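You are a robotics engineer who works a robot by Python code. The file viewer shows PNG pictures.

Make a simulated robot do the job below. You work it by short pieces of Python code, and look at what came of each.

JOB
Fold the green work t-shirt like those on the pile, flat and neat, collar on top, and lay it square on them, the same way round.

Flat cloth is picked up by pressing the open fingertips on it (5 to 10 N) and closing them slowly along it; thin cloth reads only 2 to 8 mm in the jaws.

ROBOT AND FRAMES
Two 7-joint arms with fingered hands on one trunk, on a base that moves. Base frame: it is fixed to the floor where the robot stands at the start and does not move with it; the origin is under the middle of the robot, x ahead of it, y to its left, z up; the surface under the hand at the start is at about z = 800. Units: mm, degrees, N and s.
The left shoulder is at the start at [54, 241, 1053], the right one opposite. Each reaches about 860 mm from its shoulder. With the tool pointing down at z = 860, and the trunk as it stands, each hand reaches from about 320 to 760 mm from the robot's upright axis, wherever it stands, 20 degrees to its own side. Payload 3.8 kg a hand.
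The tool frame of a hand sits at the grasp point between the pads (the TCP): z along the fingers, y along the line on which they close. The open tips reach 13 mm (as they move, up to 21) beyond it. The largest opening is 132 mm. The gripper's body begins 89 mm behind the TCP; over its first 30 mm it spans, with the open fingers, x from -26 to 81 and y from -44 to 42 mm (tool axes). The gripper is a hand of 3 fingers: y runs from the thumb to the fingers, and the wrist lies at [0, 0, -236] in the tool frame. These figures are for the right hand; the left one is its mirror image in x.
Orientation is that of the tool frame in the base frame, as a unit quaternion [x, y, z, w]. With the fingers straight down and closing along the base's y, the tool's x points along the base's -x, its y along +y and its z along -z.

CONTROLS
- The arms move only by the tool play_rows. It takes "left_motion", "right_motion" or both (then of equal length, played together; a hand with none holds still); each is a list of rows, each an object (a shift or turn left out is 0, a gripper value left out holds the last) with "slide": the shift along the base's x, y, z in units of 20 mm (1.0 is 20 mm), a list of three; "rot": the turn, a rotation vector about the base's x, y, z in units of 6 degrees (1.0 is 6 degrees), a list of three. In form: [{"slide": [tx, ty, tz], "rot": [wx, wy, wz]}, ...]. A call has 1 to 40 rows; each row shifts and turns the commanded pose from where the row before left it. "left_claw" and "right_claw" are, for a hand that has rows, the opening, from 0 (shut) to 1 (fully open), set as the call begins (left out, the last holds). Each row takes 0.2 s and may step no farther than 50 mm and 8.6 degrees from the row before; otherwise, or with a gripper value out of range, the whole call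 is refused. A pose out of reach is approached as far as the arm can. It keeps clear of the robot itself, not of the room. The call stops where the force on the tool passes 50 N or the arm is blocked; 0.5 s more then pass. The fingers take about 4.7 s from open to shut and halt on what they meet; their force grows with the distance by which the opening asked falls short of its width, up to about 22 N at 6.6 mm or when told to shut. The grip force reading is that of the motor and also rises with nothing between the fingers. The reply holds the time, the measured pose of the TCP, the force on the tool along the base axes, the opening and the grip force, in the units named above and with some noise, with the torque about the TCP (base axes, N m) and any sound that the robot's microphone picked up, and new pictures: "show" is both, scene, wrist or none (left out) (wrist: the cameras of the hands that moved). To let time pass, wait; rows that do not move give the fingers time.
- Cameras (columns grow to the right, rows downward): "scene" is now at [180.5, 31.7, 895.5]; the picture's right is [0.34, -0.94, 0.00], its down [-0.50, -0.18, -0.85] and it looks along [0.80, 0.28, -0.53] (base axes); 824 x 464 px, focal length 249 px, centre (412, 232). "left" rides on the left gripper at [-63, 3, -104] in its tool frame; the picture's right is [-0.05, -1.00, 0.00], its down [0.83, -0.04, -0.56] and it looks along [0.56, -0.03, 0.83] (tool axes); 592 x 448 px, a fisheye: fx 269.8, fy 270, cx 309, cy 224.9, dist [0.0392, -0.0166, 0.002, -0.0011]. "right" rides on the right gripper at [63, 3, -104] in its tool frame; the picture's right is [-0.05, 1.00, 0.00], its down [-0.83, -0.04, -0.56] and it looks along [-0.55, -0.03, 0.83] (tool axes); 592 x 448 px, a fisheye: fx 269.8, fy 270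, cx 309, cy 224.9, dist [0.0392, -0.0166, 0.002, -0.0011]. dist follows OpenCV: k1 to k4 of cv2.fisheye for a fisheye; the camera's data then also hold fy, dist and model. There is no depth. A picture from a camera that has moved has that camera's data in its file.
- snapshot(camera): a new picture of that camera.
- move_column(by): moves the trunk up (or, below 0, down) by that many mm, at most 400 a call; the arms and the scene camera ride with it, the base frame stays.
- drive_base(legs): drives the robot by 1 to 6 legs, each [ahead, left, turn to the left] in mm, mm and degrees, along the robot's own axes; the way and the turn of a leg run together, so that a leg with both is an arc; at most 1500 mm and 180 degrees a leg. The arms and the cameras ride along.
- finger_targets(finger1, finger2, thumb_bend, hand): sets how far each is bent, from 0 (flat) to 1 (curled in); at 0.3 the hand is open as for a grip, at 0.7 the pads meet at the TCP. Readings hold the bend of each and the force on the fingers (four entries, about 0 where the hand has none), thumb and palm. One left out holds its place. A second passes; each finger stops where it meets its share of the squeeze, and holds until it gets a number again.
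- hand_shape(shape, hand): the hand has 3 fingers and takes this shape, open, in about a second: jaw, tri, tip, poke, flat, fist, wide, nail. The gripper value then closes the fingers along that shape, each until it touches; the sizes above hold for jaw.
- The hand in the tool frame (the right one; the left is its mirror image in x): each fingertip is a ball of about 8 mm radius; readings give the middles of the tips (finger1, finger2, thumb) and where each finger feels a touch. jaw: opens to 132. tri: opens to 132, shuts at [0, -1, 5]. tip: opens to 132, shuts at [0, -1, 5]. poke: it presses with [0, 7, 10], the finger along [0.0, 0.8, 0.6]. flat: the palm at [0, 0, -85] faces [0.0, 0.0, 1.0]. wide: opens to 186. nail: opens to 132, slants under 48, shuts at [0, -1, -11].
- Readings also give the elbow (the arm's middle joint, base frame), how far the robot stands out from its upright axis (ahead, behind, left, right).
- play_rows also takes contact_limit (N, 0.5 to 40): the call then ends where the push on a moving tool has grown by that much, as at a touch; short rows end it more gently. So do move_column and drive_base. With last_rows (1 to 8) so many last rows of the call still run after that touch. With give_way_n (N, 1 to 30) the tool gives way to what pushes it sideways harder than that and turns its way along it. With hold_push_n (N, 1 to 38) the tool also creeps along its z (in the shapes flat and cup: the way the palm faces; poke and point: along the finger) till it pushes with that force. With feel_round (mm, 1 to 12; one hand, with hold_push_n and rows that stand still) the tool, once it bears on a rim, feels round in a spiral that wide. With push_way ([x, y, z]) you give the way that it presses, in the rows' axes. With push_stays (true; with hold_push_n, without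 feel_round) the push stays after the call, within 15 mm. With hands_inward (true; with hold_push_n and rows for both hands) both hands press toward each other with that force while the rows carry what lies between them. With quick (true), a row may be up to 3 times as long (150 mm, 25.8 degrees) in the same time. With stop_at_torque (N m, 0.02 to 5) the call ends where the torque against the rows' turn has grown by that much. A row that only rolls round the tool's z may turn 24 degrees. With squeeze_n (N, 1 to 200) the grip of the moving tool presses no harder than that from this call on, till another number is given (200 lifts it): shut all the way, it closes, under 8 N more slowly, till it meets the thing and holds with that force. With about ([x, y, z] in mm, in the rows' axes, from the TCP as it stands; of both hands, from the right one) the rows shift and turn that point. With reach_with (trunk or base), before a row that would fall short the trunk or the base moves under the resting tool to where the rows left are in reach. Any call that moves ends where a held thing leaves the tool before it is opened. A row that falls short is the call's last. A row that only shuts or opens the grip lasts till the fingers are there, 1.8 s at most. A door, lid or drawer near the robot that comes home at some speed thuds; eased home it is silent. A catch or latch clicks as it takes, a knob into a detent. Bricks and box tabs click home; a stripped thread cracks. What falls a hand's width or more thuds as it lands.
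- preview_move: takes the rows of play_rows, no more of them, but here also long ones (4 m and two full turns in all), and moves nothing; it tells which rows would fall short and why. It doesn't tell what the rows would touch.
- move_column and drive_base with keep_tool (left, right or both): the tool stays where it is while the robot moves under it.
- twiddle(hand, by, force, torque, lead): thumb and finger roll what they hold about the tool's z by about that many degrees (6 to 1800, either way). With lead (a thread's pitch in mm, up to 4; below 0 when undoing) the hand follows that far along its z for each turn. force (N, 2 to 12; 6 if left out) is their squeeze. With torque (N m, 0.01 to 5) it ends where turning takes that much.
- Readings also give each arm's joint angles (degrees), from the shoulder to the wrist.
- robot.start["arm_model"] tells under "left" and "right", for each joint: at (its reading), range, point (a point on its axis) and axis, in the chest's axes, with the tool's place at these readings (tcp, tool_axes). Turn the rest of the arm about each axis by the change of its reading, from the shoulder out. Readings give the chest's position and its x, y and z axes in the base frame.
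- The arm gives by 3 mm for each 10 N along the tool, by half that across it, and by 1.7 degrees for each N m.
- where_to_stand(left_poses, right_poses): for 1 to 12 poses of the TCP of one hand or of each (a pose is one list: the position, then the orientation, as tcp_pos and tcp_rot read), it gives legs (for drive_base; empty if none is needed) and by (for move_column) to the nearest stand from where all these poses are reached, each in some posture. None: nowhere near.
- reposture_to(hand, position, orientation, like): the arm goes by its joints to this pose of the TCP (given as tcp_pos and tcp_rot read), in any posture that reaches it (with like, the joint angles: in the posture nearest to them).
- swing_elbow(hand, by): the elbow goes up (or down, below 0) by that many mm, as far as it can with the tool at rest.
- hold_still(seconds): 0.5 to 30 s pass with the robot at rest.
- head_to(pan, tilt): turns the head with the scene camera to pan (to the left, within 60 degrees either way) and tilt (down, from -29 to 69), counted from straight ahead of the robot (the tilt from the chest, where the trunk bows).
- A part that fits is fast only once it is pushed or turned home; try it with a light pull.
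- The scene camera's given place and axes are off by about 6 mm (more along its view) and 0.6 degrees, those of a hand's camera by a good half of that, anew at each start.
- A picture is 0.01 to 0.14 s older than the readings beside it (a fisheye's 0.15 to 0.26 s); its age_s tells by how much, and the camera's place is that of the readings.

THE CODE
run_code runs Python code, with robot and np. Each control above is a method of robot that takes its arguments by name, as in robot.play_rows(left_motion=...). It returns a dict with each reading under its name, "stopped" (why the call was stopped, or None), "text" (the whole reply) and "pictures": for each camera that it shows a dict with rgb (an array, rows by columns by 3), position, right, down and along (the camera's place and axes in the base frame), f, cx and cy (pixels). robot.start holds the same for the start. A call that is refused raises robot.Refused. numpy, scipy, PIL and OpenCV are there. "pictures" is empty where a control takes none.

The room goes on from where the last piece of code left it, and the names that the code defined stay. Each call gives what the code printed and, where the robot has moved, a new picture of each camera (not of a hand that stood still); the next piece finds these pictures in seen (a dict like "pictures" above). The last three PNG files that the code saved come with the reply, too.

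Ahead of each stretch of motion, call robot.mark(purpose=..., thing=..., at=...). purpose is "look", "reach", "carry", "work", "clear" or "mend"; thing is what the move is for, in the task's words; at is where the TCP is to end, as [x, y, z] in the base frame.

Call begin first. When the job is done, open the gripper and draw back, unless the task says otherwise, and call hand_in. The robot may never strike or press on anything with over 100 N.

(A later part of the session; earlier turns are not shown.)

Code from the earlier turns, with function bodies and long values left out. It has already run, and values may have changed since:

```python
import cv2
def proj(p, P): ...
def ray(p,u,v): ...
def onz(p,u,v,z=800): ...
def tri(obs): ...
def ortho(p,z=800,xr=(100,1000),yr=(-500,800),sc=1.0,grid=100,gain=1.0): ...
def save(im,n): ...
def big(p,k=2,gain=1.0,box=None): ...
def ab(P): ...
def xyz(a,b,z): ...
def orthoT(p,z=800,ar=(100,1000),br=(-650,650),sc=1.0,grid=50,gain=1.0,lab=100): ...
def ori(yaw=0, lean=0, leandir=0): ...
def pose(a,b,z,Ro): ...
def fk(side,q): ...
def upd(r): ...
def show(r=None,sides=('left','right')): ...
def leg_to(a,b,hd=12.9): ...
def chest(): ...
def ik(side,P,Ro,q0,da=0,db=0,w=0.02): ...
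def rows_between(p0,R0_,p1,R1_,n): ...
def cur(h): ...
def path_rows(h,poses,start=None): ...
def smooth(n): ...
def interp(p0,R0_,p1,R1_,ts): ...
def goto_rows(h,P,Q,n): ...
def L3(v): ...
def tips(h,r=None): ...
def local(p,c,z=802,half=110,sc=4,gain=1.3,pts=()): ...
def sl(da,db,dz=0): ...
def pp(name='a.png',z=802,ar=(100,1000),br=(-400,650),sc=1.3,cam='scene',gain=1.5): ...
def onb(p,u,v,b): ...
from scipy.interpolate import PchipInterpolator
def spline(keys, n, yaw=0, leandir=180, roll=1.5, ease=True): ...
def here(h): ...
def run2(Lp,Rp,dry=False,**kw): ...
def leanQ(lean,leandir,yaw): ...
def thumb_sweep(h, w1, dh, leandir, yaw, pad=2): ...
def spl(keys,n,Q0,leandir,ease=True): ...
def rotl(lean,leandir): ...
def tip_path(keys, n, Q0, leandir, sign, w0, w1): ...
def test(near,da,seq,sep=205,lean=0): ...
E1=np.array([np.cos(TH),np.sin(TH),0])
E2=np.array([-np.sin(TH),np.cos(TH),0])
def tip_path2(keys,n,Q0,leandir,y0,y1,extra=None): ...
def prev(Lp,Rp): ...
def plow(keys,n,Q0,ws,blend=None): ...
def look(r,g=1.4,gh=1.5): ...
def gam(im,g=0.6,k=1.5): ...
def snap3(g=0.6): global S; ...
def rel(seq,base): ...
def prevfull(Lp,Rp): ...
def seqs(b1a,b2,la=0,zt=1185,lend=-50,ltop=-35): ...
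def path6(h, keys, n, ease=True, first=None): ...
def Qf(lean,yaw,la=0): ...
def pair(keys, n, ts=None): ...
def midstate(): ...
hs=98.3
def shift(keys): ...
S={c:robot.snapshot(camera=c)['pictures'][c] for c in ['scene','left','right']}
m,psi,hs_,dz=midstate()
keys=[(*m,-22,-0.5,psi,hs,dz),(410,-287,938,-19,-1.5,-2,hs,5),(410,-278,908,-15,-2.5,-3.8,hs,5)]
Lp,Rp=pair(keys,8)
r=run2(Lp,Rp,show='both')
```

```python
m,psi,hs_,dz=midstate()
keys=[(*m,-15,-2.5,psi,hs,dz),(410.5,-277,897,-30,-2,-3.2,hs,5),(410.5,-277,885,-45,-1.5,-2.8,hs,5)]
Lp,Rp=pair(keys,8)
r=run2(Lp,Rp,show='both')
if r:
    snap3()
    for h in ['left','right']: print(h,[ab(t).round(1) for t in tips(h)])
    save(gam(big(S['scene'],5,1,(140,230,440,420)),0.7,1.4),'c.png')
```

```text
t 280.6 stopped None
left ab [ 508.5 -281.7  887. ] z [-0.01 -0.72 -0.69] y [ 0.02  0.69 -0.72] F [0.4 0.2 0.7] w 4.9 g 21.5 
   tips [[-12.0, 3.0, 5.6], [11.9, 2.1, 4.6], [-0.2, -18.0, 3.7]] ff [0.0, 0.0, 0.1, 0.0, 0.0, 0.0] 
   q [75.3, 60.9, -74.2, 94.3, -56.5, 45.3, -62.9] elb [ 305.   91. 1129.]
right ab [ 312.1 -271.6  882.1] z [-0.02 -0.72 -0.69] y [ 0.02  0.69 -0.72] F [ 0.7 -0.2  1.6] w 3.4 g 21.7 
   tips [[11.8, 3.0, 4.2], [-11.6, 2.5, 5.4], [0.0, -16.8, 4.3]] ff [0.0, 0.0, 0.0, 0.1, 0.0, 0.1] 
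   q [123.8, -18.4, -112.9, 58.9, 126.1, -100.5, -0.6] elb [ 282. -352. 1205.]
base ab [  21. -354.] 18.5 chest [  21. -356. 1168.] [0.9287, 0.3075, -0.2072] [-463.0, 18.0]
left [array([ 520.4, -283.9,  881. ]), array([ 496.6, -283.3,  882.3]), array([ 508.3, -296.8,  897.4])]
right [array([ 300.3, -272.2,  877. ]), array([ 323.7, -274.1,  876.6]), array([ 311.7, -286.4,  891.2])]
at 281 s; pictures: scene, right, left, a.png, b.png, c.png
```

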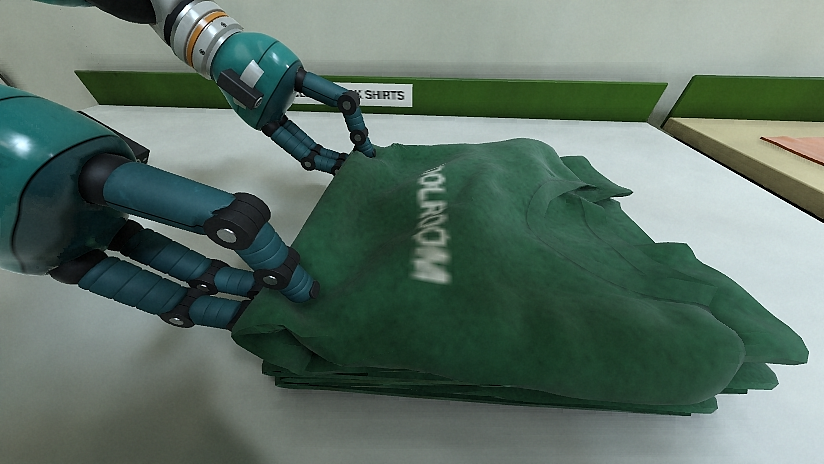

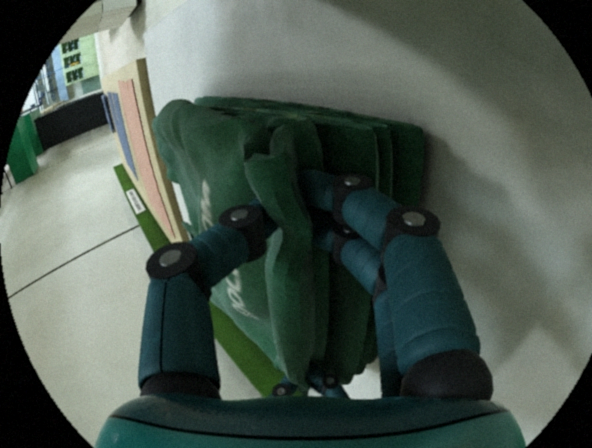

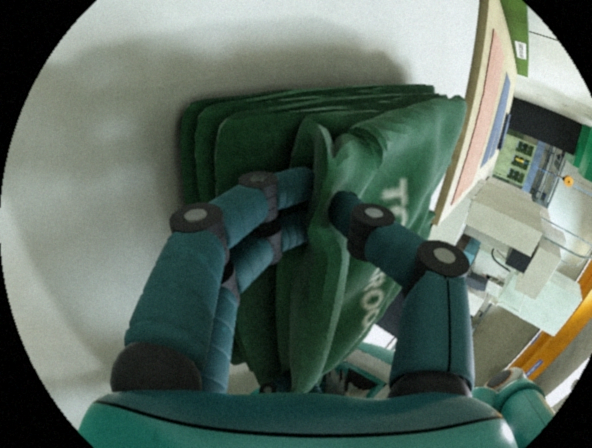

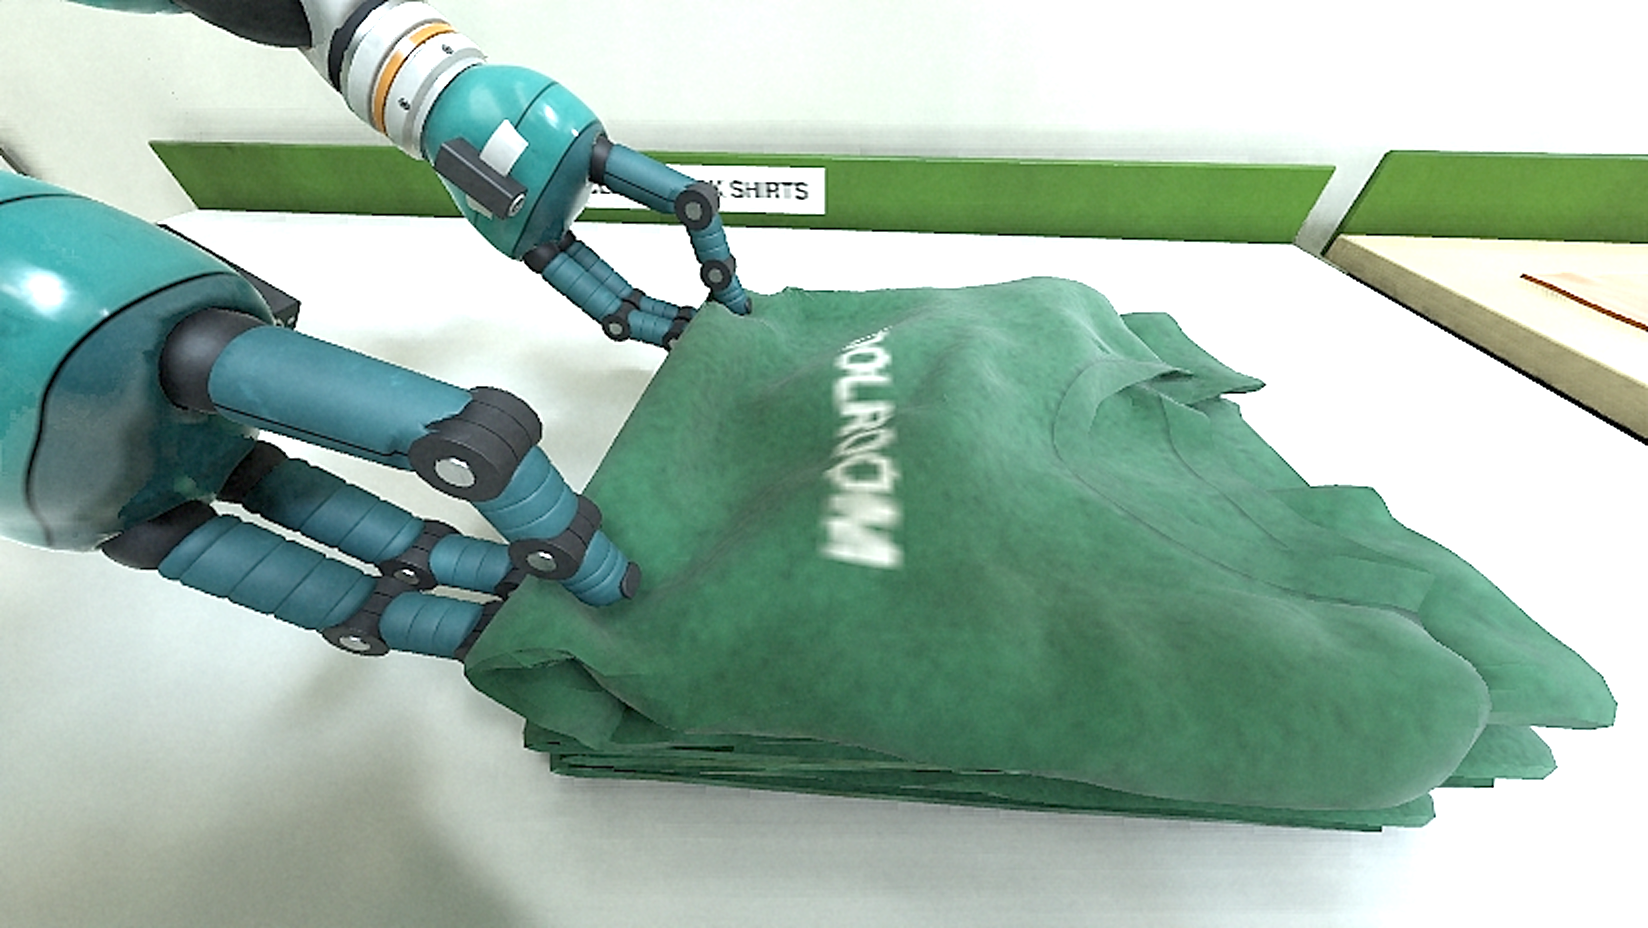

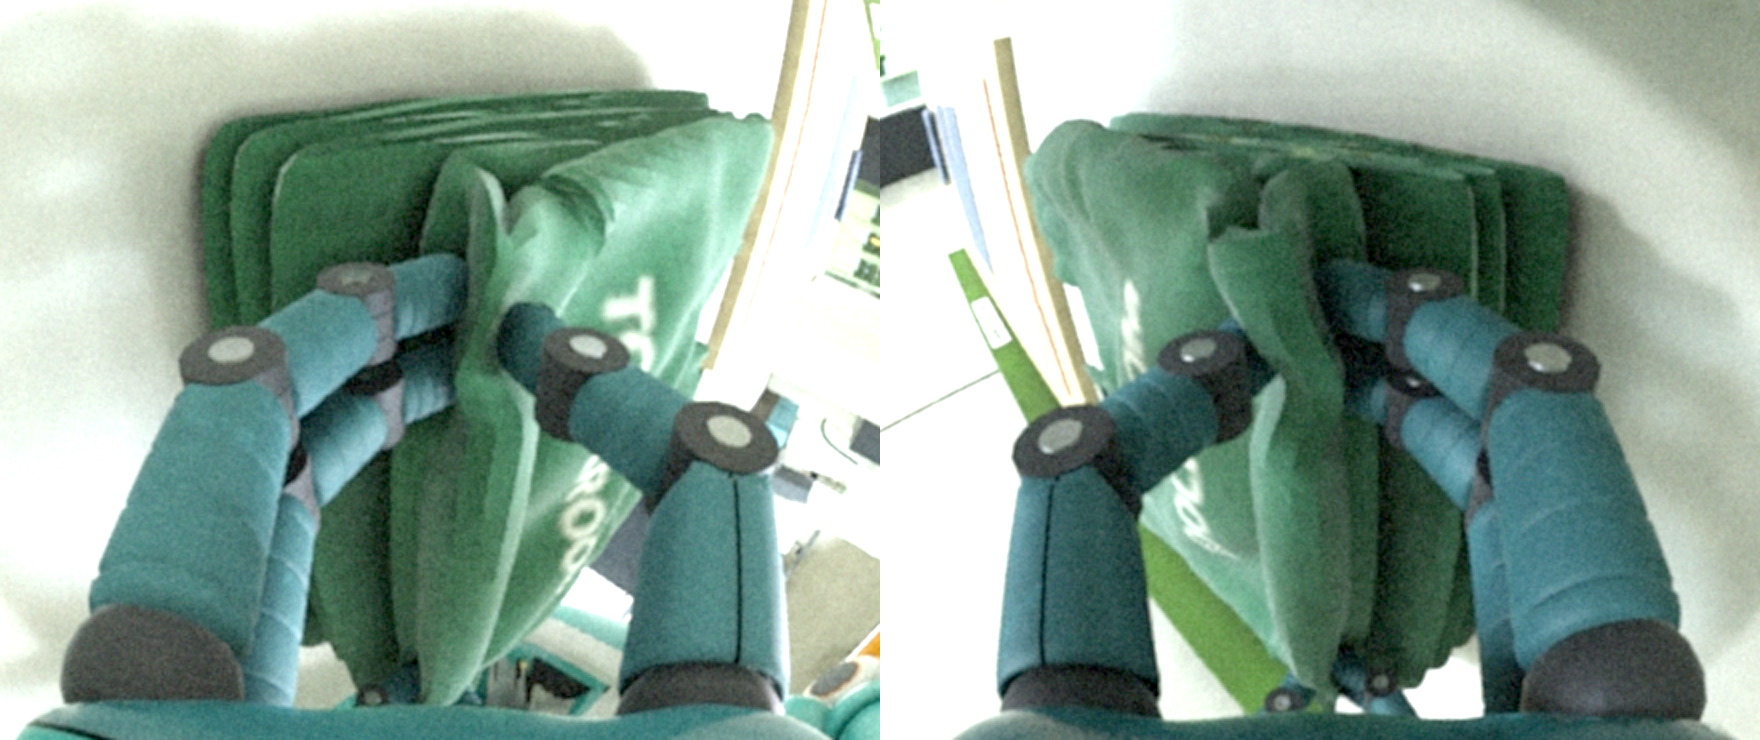

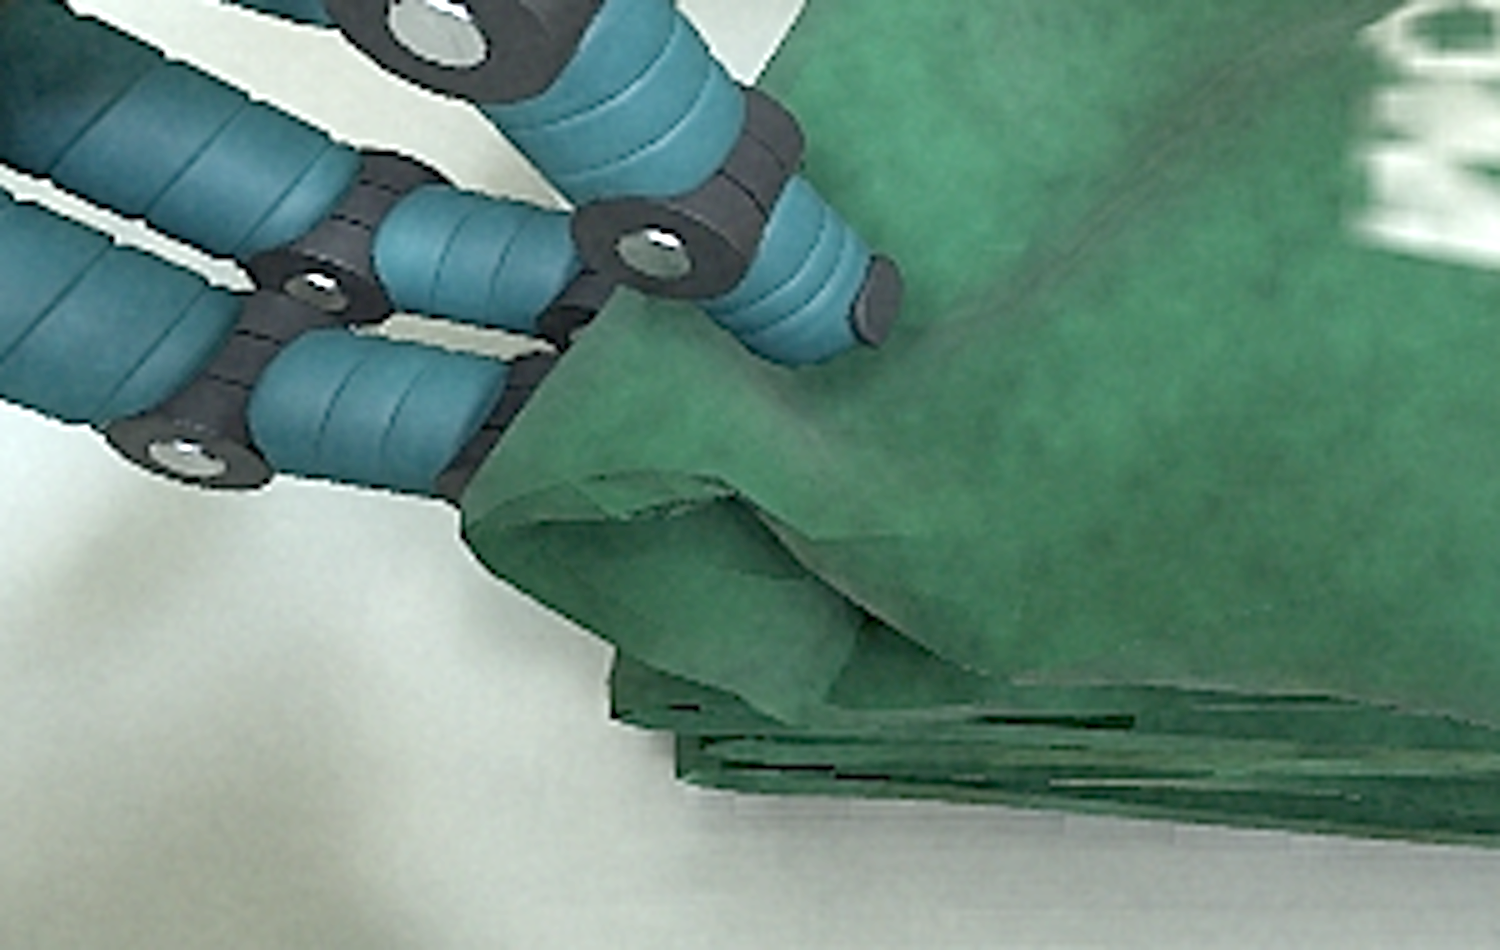

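```python
robot.mark(purpose="clear",thing="green t-shirt: let go of the fold",at=L3(xyz(312,-256,880)))
def thumb_path(keys,n,y0,y1,nopen):
    # keys: a,b,z of the thumb's middle, lean, yaw
    K=np.array(keys,float); f=PchipInterpolator(np.linspace(0,1,len(K)),K); out=[]
    for k,v in enumerate(f(np.arange(1,n+1)/n)):
        y=y0+(y1-y0)*min(1,(k+1)/nopen); Q=Qf(v[3],v[4],0)
        out.append((xyz(*v[:3])-Q.apply([0,y,4.0]),Q))
    return out
n=10
Lp=thumb_path([(508.3,-296.8,897.4,-45,-1.5),(508.3,-296.5,895,-33,-1.2),(508.3,-296,889,-16,-1)],n,-17.5,-31,9)
Rp=thumb_path([(311.7,-286.4,891.2,-45,-1.5),(311.7,-286.2,889,-33,-1.2),(311.7,-286,884,-16,-1)],n,-16.8,-31,9)
r=run2(Lp,Rp,left_claw=44/132,right_claw=44/132,show='both')
if r:
    snap3()
    for h in ['left','right']: print(h,[ab(t).round(1) for t in tips(h)])
    save(gam(big(S['scene'],5,1,(140,230,440,420)),0.7,1.4),'c.png')
```

```text
t 283.3 stopped None
left ab [ 508.5 -265.6  883. ] z [-0.01 -0.3  -0.95] y [ 0.01  0.95 -0.3 ] F [0.3 0.1 0.1] w 43.7 g 0.1 
   tips [[-11.3, 30.1, 4.8], [11.6, 31.3, 4.8], [-0.8, -31.3, 4.2]] ff [0.0, 0.0, 0.1, 0.0, 0.0, 0.0] 
   q [95.7, 55.0, -91.0, 96.2, -75.6, 56.6, -35.2] elb [ 346.   38. 1202.]
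right ab [ 312.  -255.2  878.5] z [-0.01 -0.3  -0.95] y [ 0.01  0.95 -0.3 ] F [ 0.5 -0.6  0.7] w 44.5 g 0.0 
   tips [[11.9, 29.0, 5.6], [-11.2, 29.7, 5.0], [-0.2, -30.4, 4.0]] ff [0.0, 0.1, 0.0, 0.0, 0.1, 0.0] 
   q [127.7, 1.4, -106.6, 88.3, 118.6, -69.7, 9.0] elb [ 329. -427. 1276.]
base ab [  21. -354.] 18.5 chest [  20. -356. 1169.] [0.9294, 0.3078, -0.2038] [-463.0, 18.0]
left [array([ 520.1, -238.5,  869.2]), array([ 497.2, -237.1,  869. ]), array([ 508.8, -296.7,  888.5])]
right [array([ 300.4, -229.1,  864.4]), array([ 323.5, -228.6,  864.7]), array([ 311.8, -285.4,  883.9])]
at 283 s; pictures: scene, right, left, a.png, b.png, c.png
```

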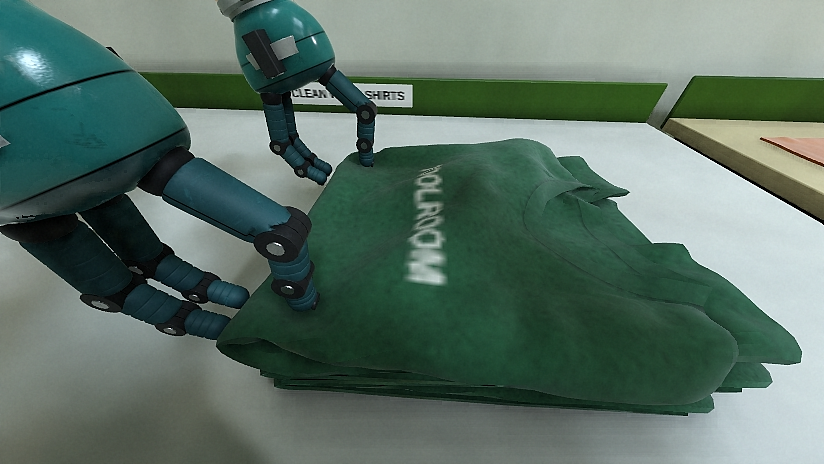

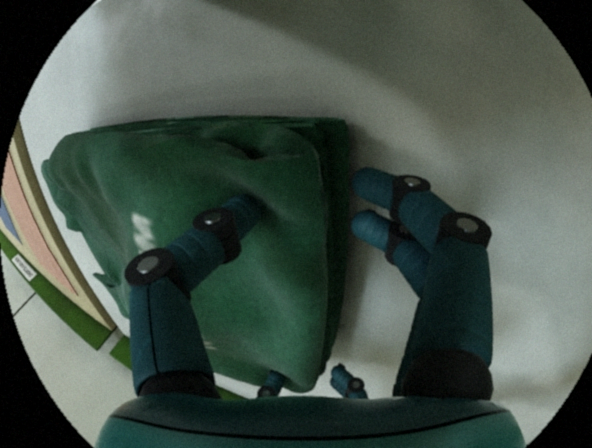

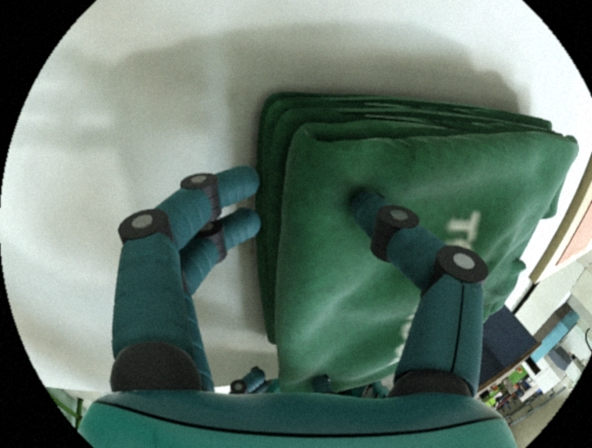

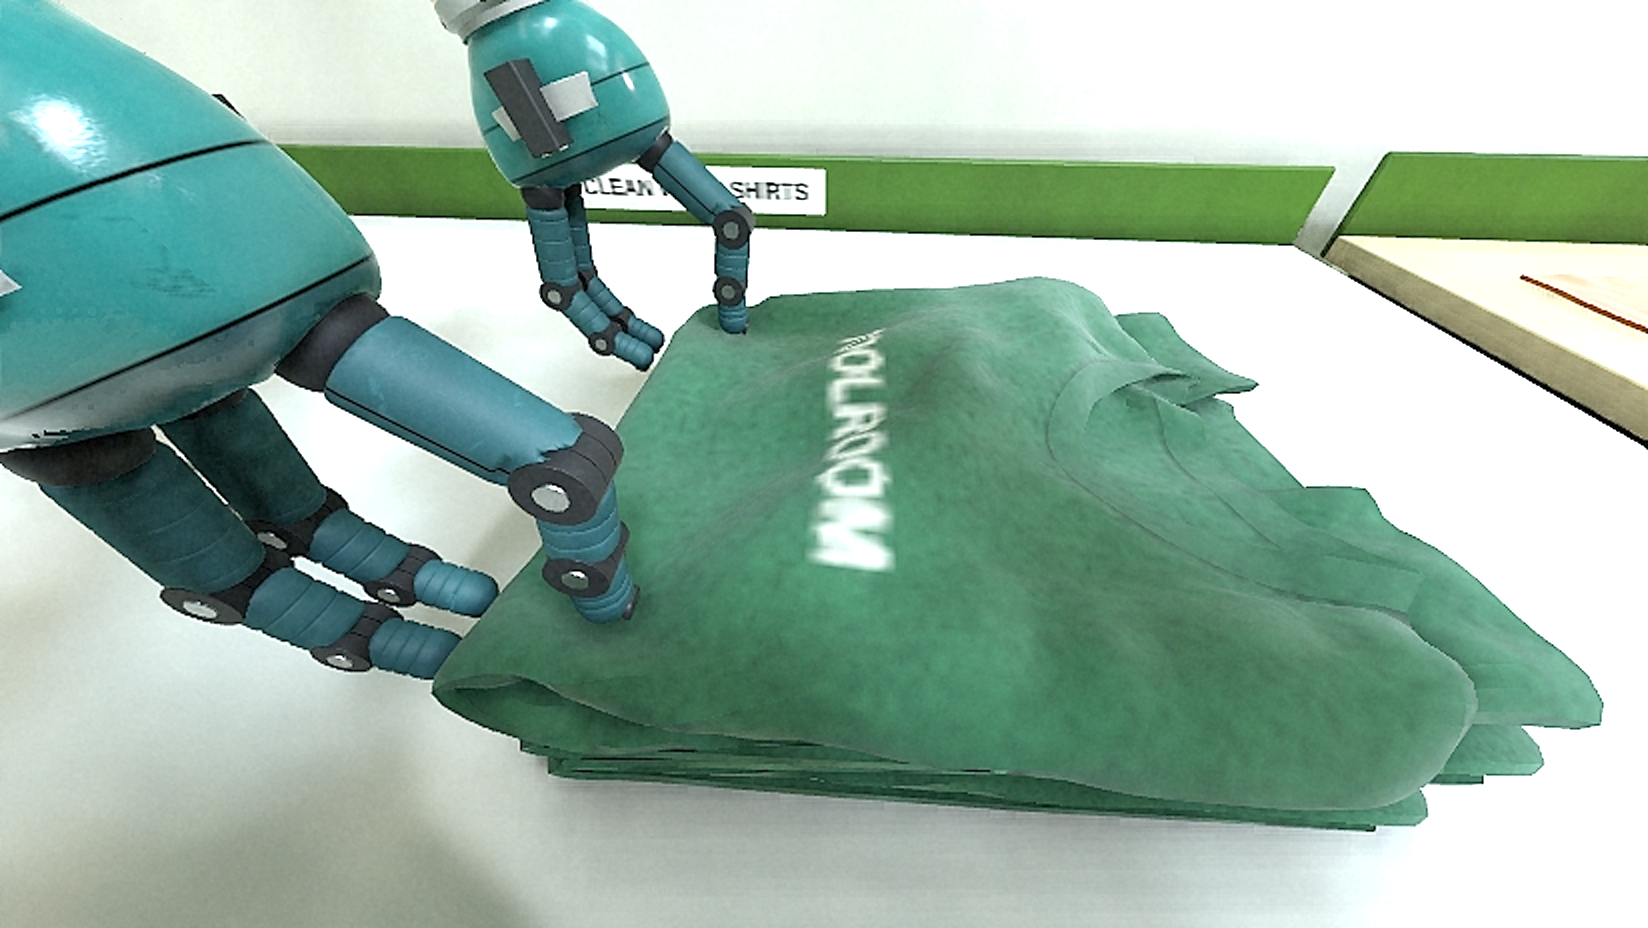

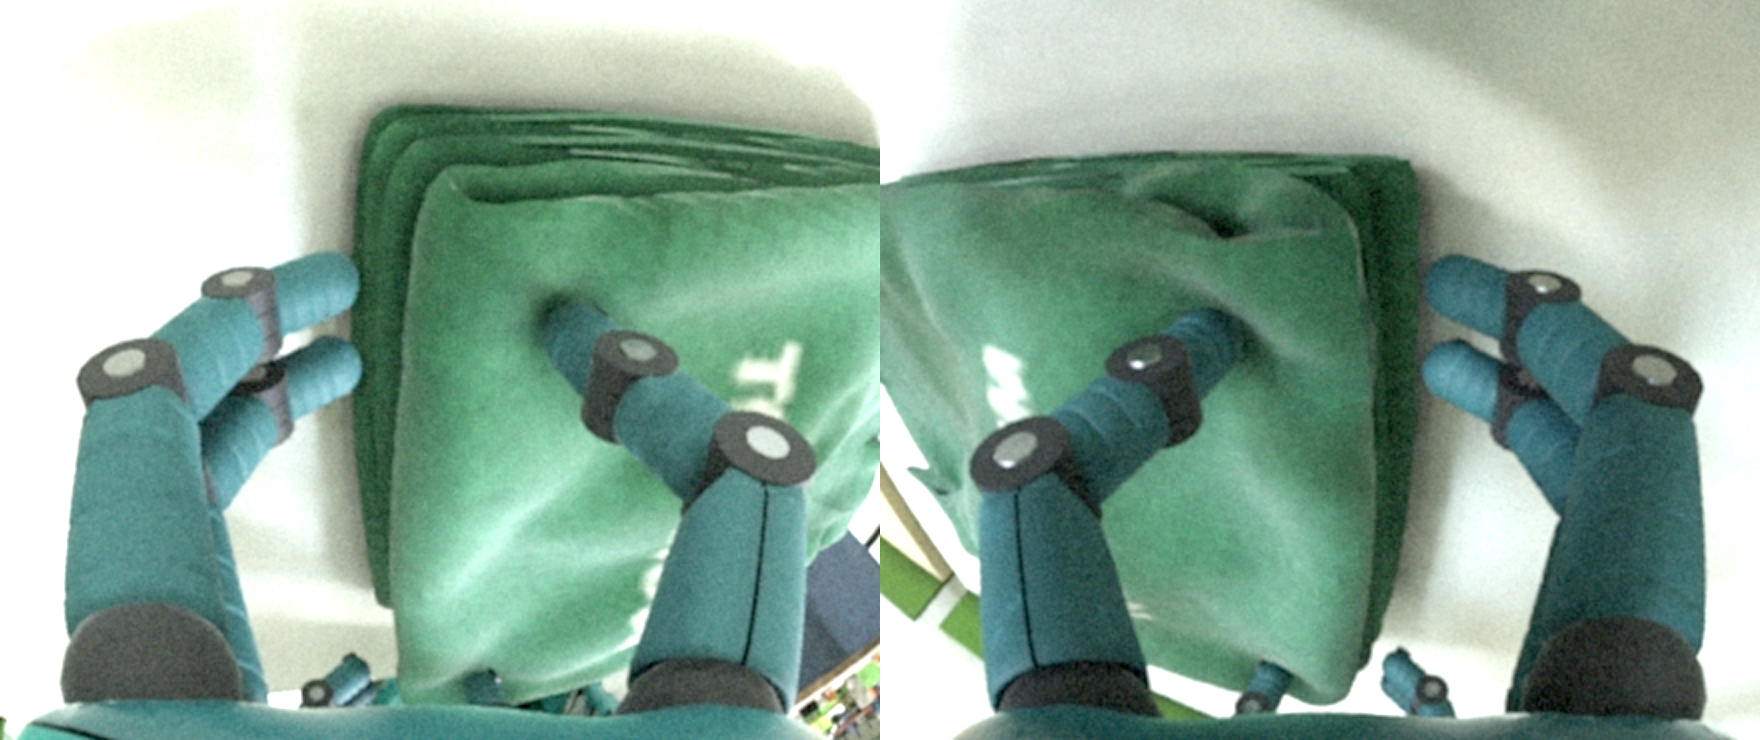

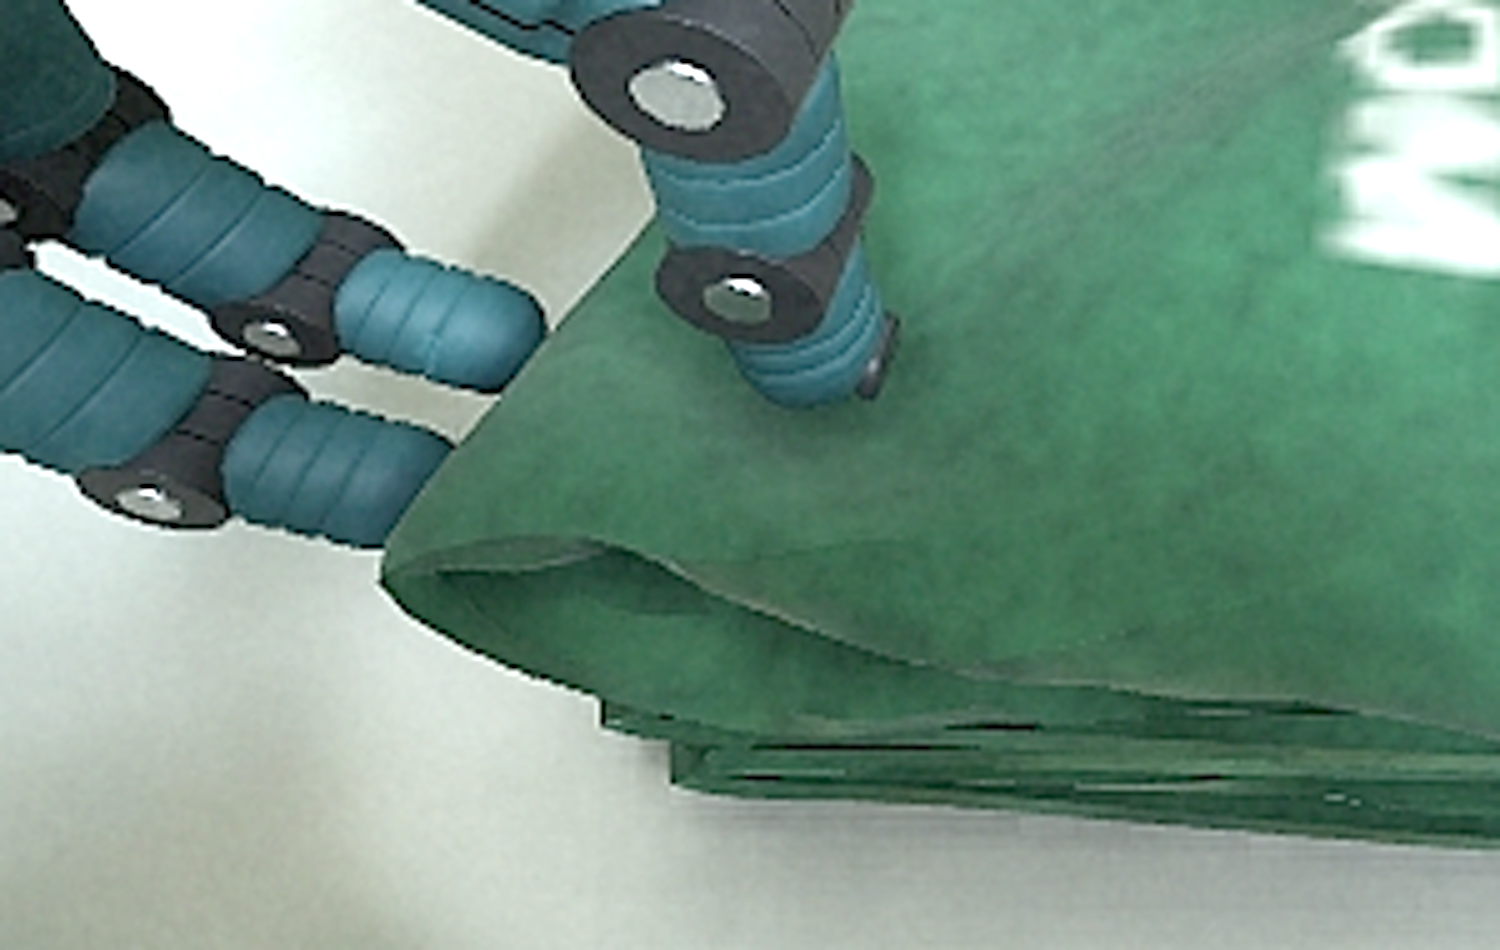

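```python
V0=dict(S)
n=11
Lp=path6('left',[(*here('left'),-16,-1,0),(508,-263,925,-13,-1,0),(506,-300,975,-6,-0.5,0),(503,-370,1000,0,0,0)],n)
Rp=path6('right',[(*here('right'),-16,-1,0),(313,-253,921,-13,-1,0),(320,-290,972,-6,-0.5,0),(328,-370,997,0,0,0)],n)
robot.mark(purpose="clear",thing="green t-shirt: hands up off the fold",at=L3(xyz(328,-370,997)))
r=run2(Lp,Rp,left_claw=1.0,right_claw=1.0,show='both')
if r:
    snap3(); V1=dict(S)
    save(np.hstack([gam(orthoT(S[c],z,(220,600),(-640,-200),1.8,grid=20,gain=1,lab=40),0.8,1.3) for c,z in [('left',880),('right',876)]]),'c.png')
```

```text
t 286.1 stopped None
left ab [ 503.2 -369.2 1000.5] z [ 0.   -0.02 -1.  ] y [ 0.    1.   -0.02] F [-0.2  0.1 -0.3] w 130.7 g 0.0 
   tips [[-12.1, 74.2, 4.8], [12.3, 73.7, 5.4], [0.3, -74.8, 3.5]] ff [0.1, 0.0, 0.0, 0.0, 0.0, 0.0] 
   q [116.7, 34.8, -90.9, 83.1, -69.7, 78.3, -20.7] elb [ 374.  -98. 1281.]
right ab [ 328.1 -370.   997.2] z [ 0.   -0.03 -1.  ] y [ 0.    1.   -0.03] F [ 0.4 -0.3  0.9] w 131.5 g 0.0 
   tips [[11.7, 73.8, 4.7], [-11.3, 73.8, 5.1], [0.5, -75.2, 3.9]] ff [0.0, 0.0, 0.0, 0.0, 0.0, 0.0] 
   q [134.1, 41.4, -102.1, 122.5, 114.7, -61.5, 6.3] elb [ 328. -629. 1372.]
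base ab [  21. -354.] 18.5 chest [  21. -356. 1168.] [0.9285, 0.3074, -0.2083] [-463.0, 18.0]
at 286 s; pictures: scene, right, left, a.png, b.png, c.png
```

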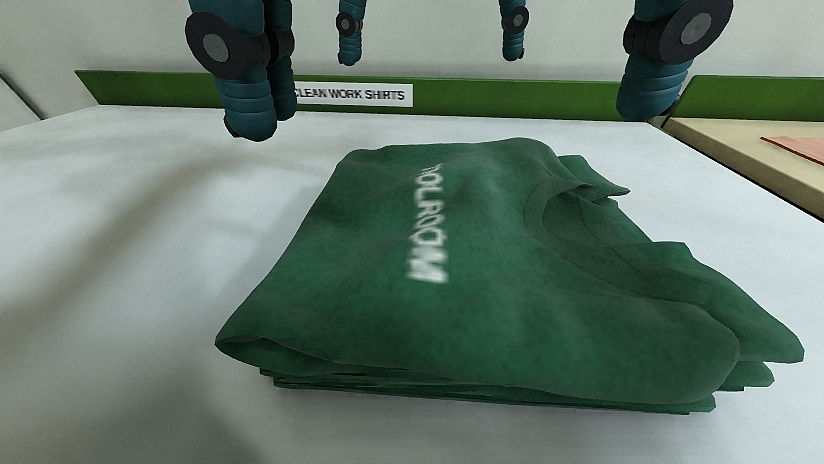

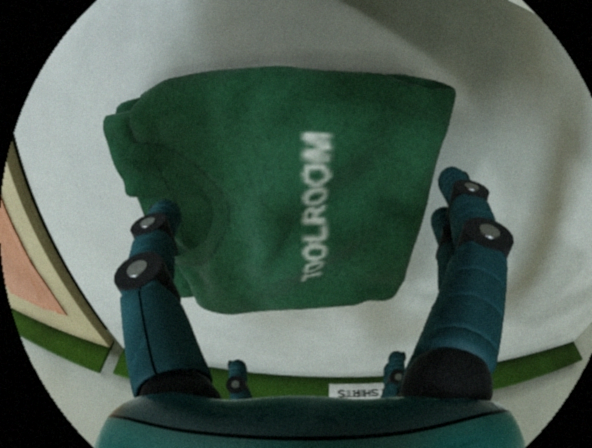

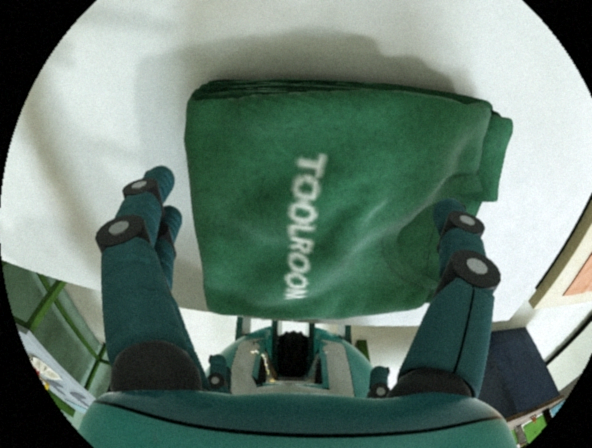

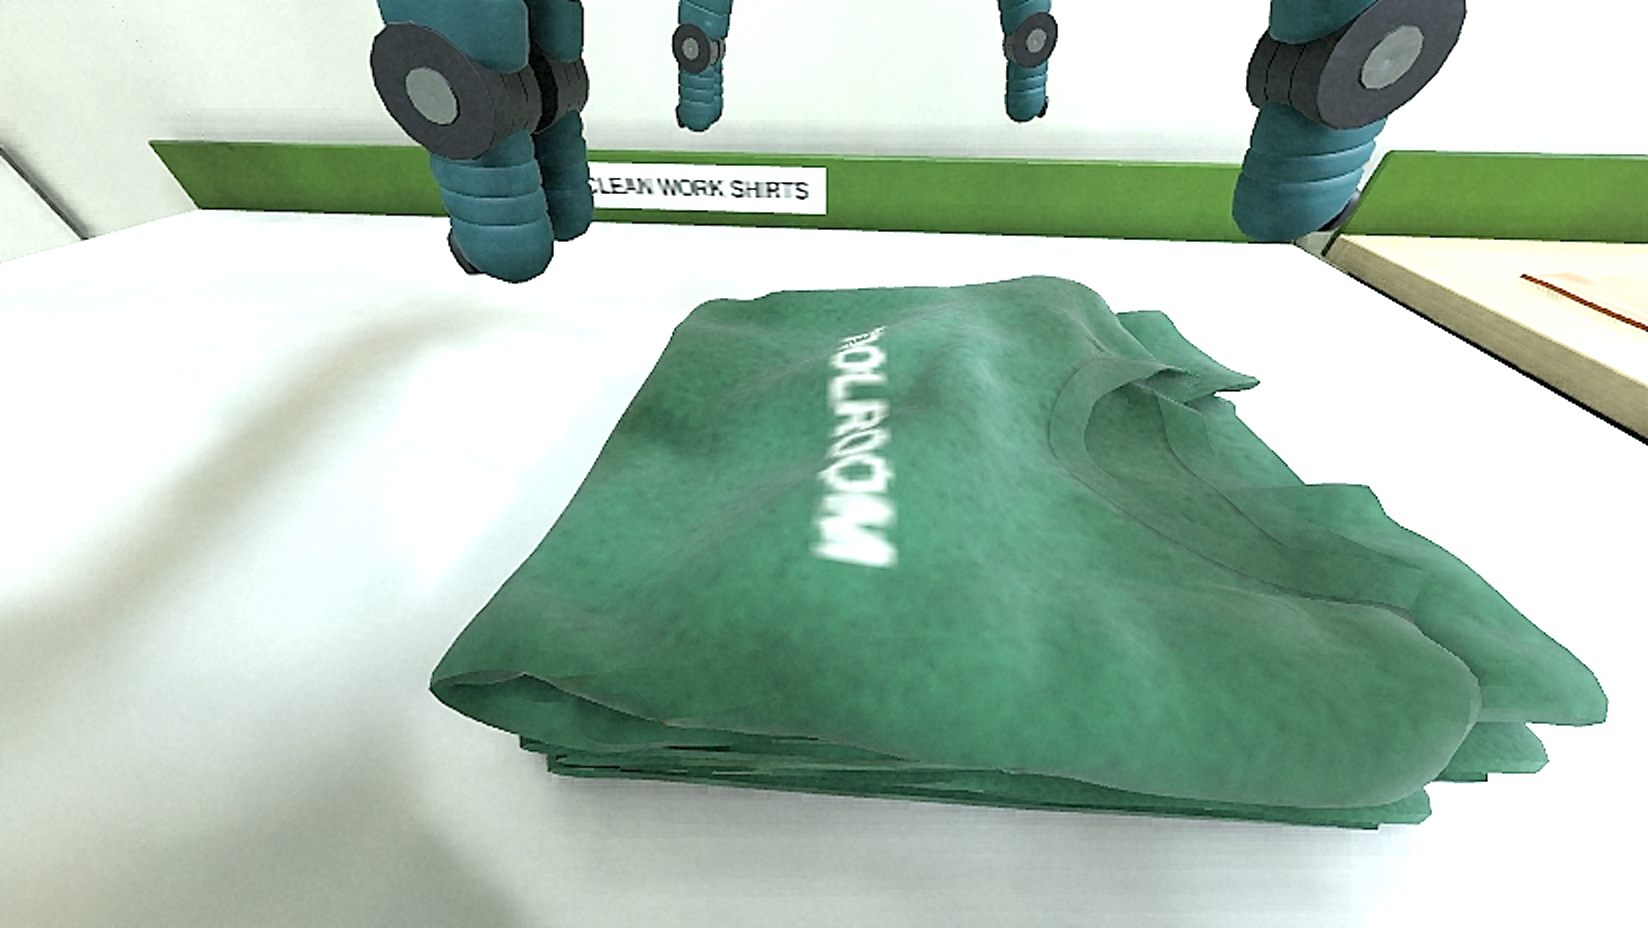

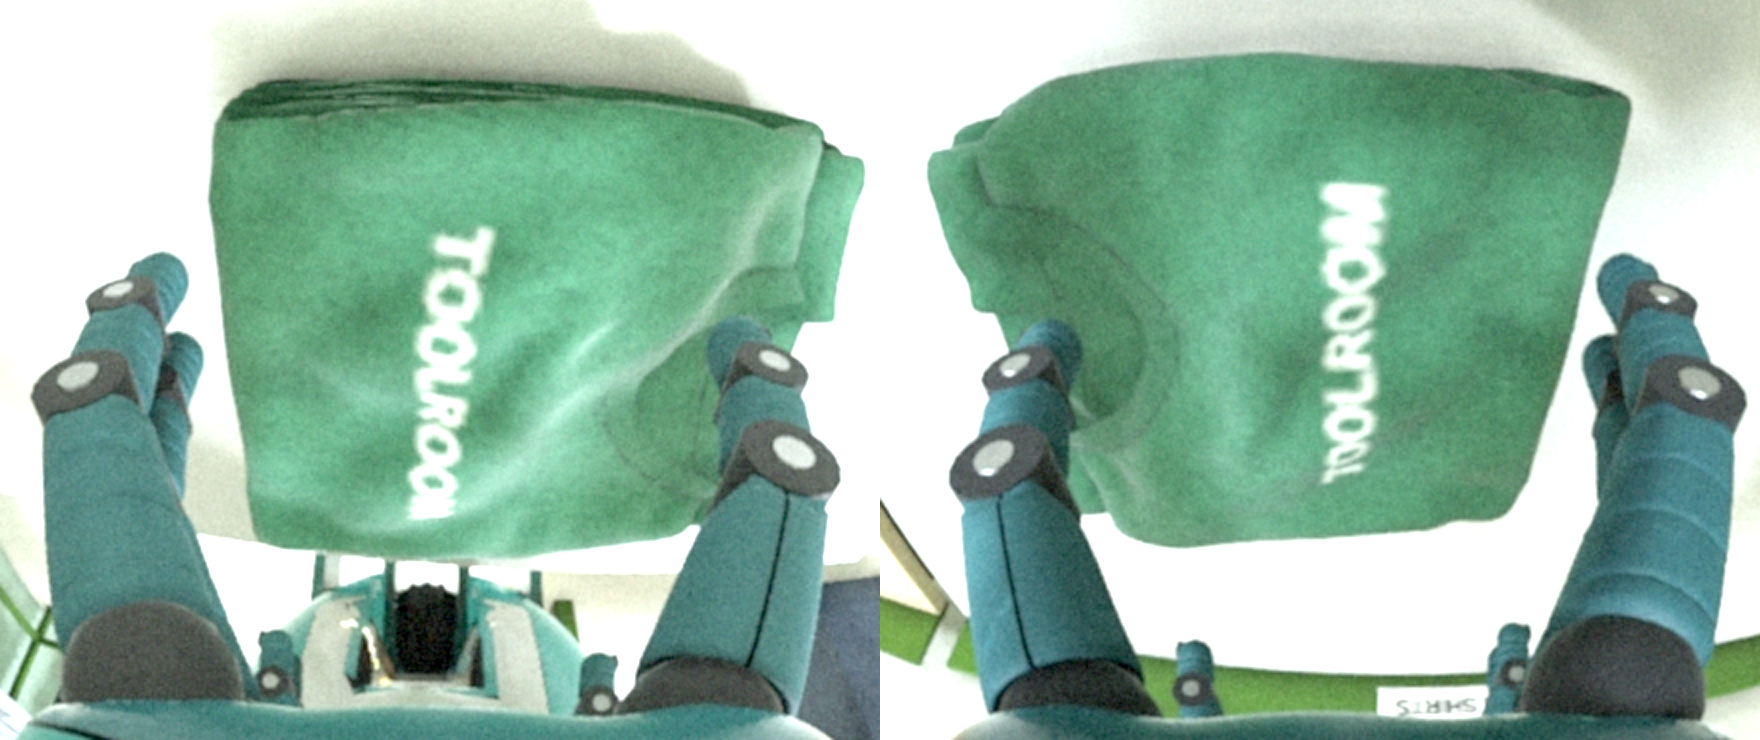

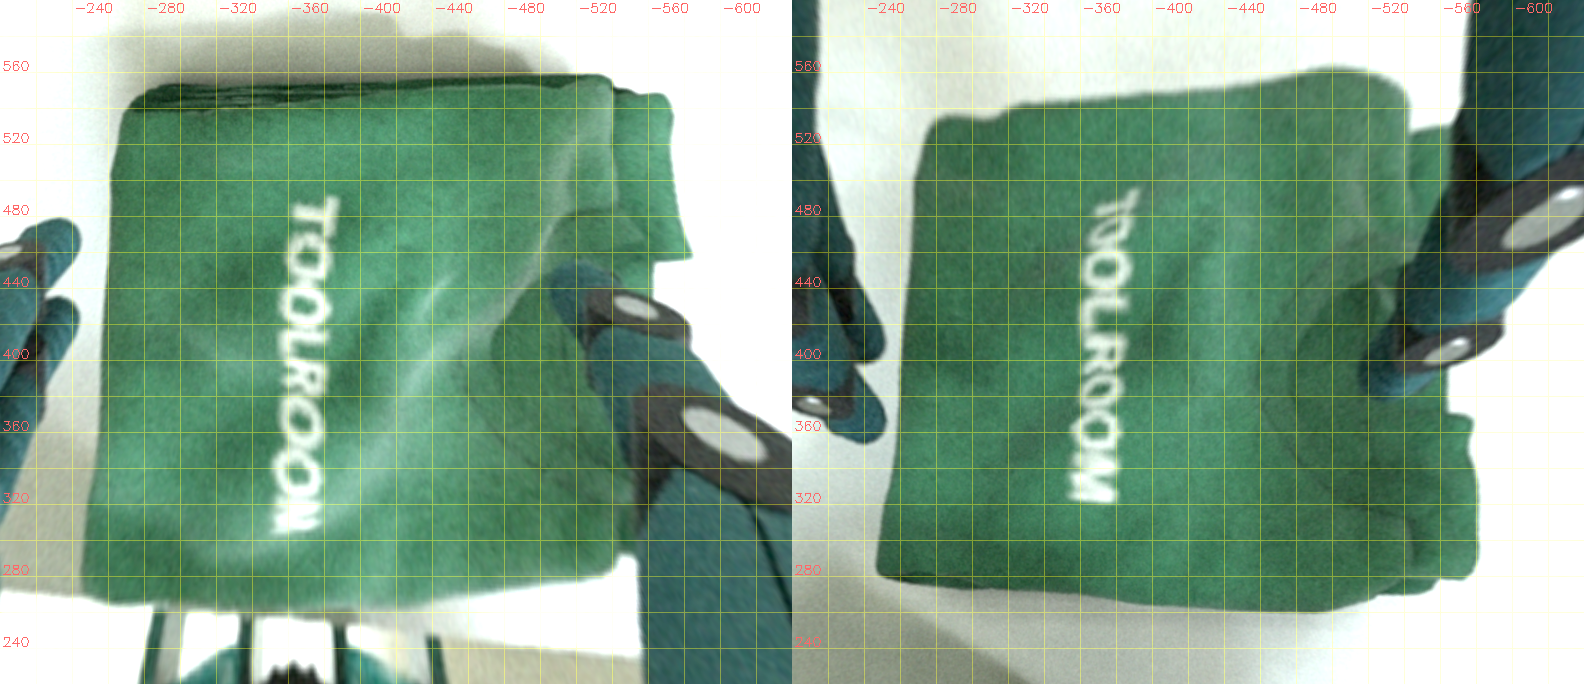

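```python
def avg_snap(c,k=6):
    ps=[robot.snapshot(camera=c)['pictures'][c] for _ in range(k)]
    p=dict(ps[-1]); p['rgb']=np.mean([q['rgb'].astype(np.float32) for q in ps],0); return p
def warp(p,z,ar,br,db=0):
    As=np.arange(ar[1],ar[0],-1.); Bs=np.arange(br[1],br[0],-1.)+db
    A,B=np.meshgrid(As,Bs,indexing='ij'); W=A[...,None]*E1+B[...,None]*E2+np.array([0,0,1.])*np.asarray(z)[...,None] if np.ndim(z) else A[...,None]*E1+B[...,None]*E2+np.array([0,0,z])
    u,v,ok=proj(p,W)
    g=np.log(p['rgb'].astype(np.float32).sum(2)+10)
    return cv2.remap(g,u.astype(np.float32),v.astype(np.float32),cv2.INTER_LINEAR)
def hp(x,s1=1.3,s2=4.0):
    y=cv2.GaussianBlur(x,(0,0),s1)-cv2.GaussianBlur(x,(0,0),s2)
    return y/np.sqrt(cv2.GaussianBlur(y*y,(0,0),6)+1e-6)
def sweep(p,q,zs,dbs,ar=(240,570),br=(-620,-220),win=9):
    C=np.zeros((len(dbs),len(zs),ar[1]-ar[0],br[1]-br[0]),np.float32)
    for j,z in enumerate(zs):
        x=hp(warp(p,z,ar,br)); y=hp(warp(q,z,ar,br))
        for i,db in enumerate(dbs):
            C[i,j]=cv2.GaussianBlur(x*np.roll(y,db,1),(0,0),win)
    return C
A1={c:avg_snap(c) for c in ['scene','left','right']}
zs=np.arange(850,920,1.5); dbs=list(range(-8,9))
import matplotlib
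```

```text
Traceback (most recent call last):
  File "code116", line 22, in <module>
    import matplotlib
ModuleNotFoundError: No module named 'matplotlib'
at 286 s; pictures: none, as the robot has not moved
```

```python
zs=np.arange(850,920,1.5); dbs=list(range(-8,9))
def hmap(A,pairs=(('left','right'),('scene','right'),('scene','left'))):
    out={}
    for c1,c2 in pairs:
        C=sweep(A[c1],A[c2],zs,dbs)
        sc=C[:,:,40:300,60:340].max(1).mean((1,2)); i=int(sc.argmax())
        Cm=C[max(0,i-2):i+3].max(0)
        out[(c1,c2)]=(zs[Cm.argmax(0)],Cm.max(0)); print(c1,c2,'db',dbs[i],sc.round(2).max())
    return out
def hshow(H,thr=0.42):
    ims=[]
    for k,(Zm,Cm) in H.items():
        im=cv2.applyColorMap(np.clip((Zm-850)/60*255,0,255).astype(np.uint8),cv2.COLORMAP_JET)[...,::-1].copy(); im[Cm<thr]=0
        im=cv2.resize(im,None,fx=1.5,fy=1.5,interpolation=cv2.INTER_NEAREST)
        for a in range(280,560,40):
            for b in range(-260,-600,-40):
                if Cm[570-a,-220-b]>thr: cv2.putText(im,'%d'%(Zm[570-a,-220-b]-800),(int((-220-b)*1.5)-10,int((570-a)*1.5)+4),0,0.45,(255,255,255),1)
        ims.append(im)
    return np.hstack(ims)
H1=hmap(A1); save(hshow(H1),'a.png')
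```

```text
left right db -3 0.35
scene right db 0 0.45
scene left db 3 0.34
at 286 s; pictures: a.png
```

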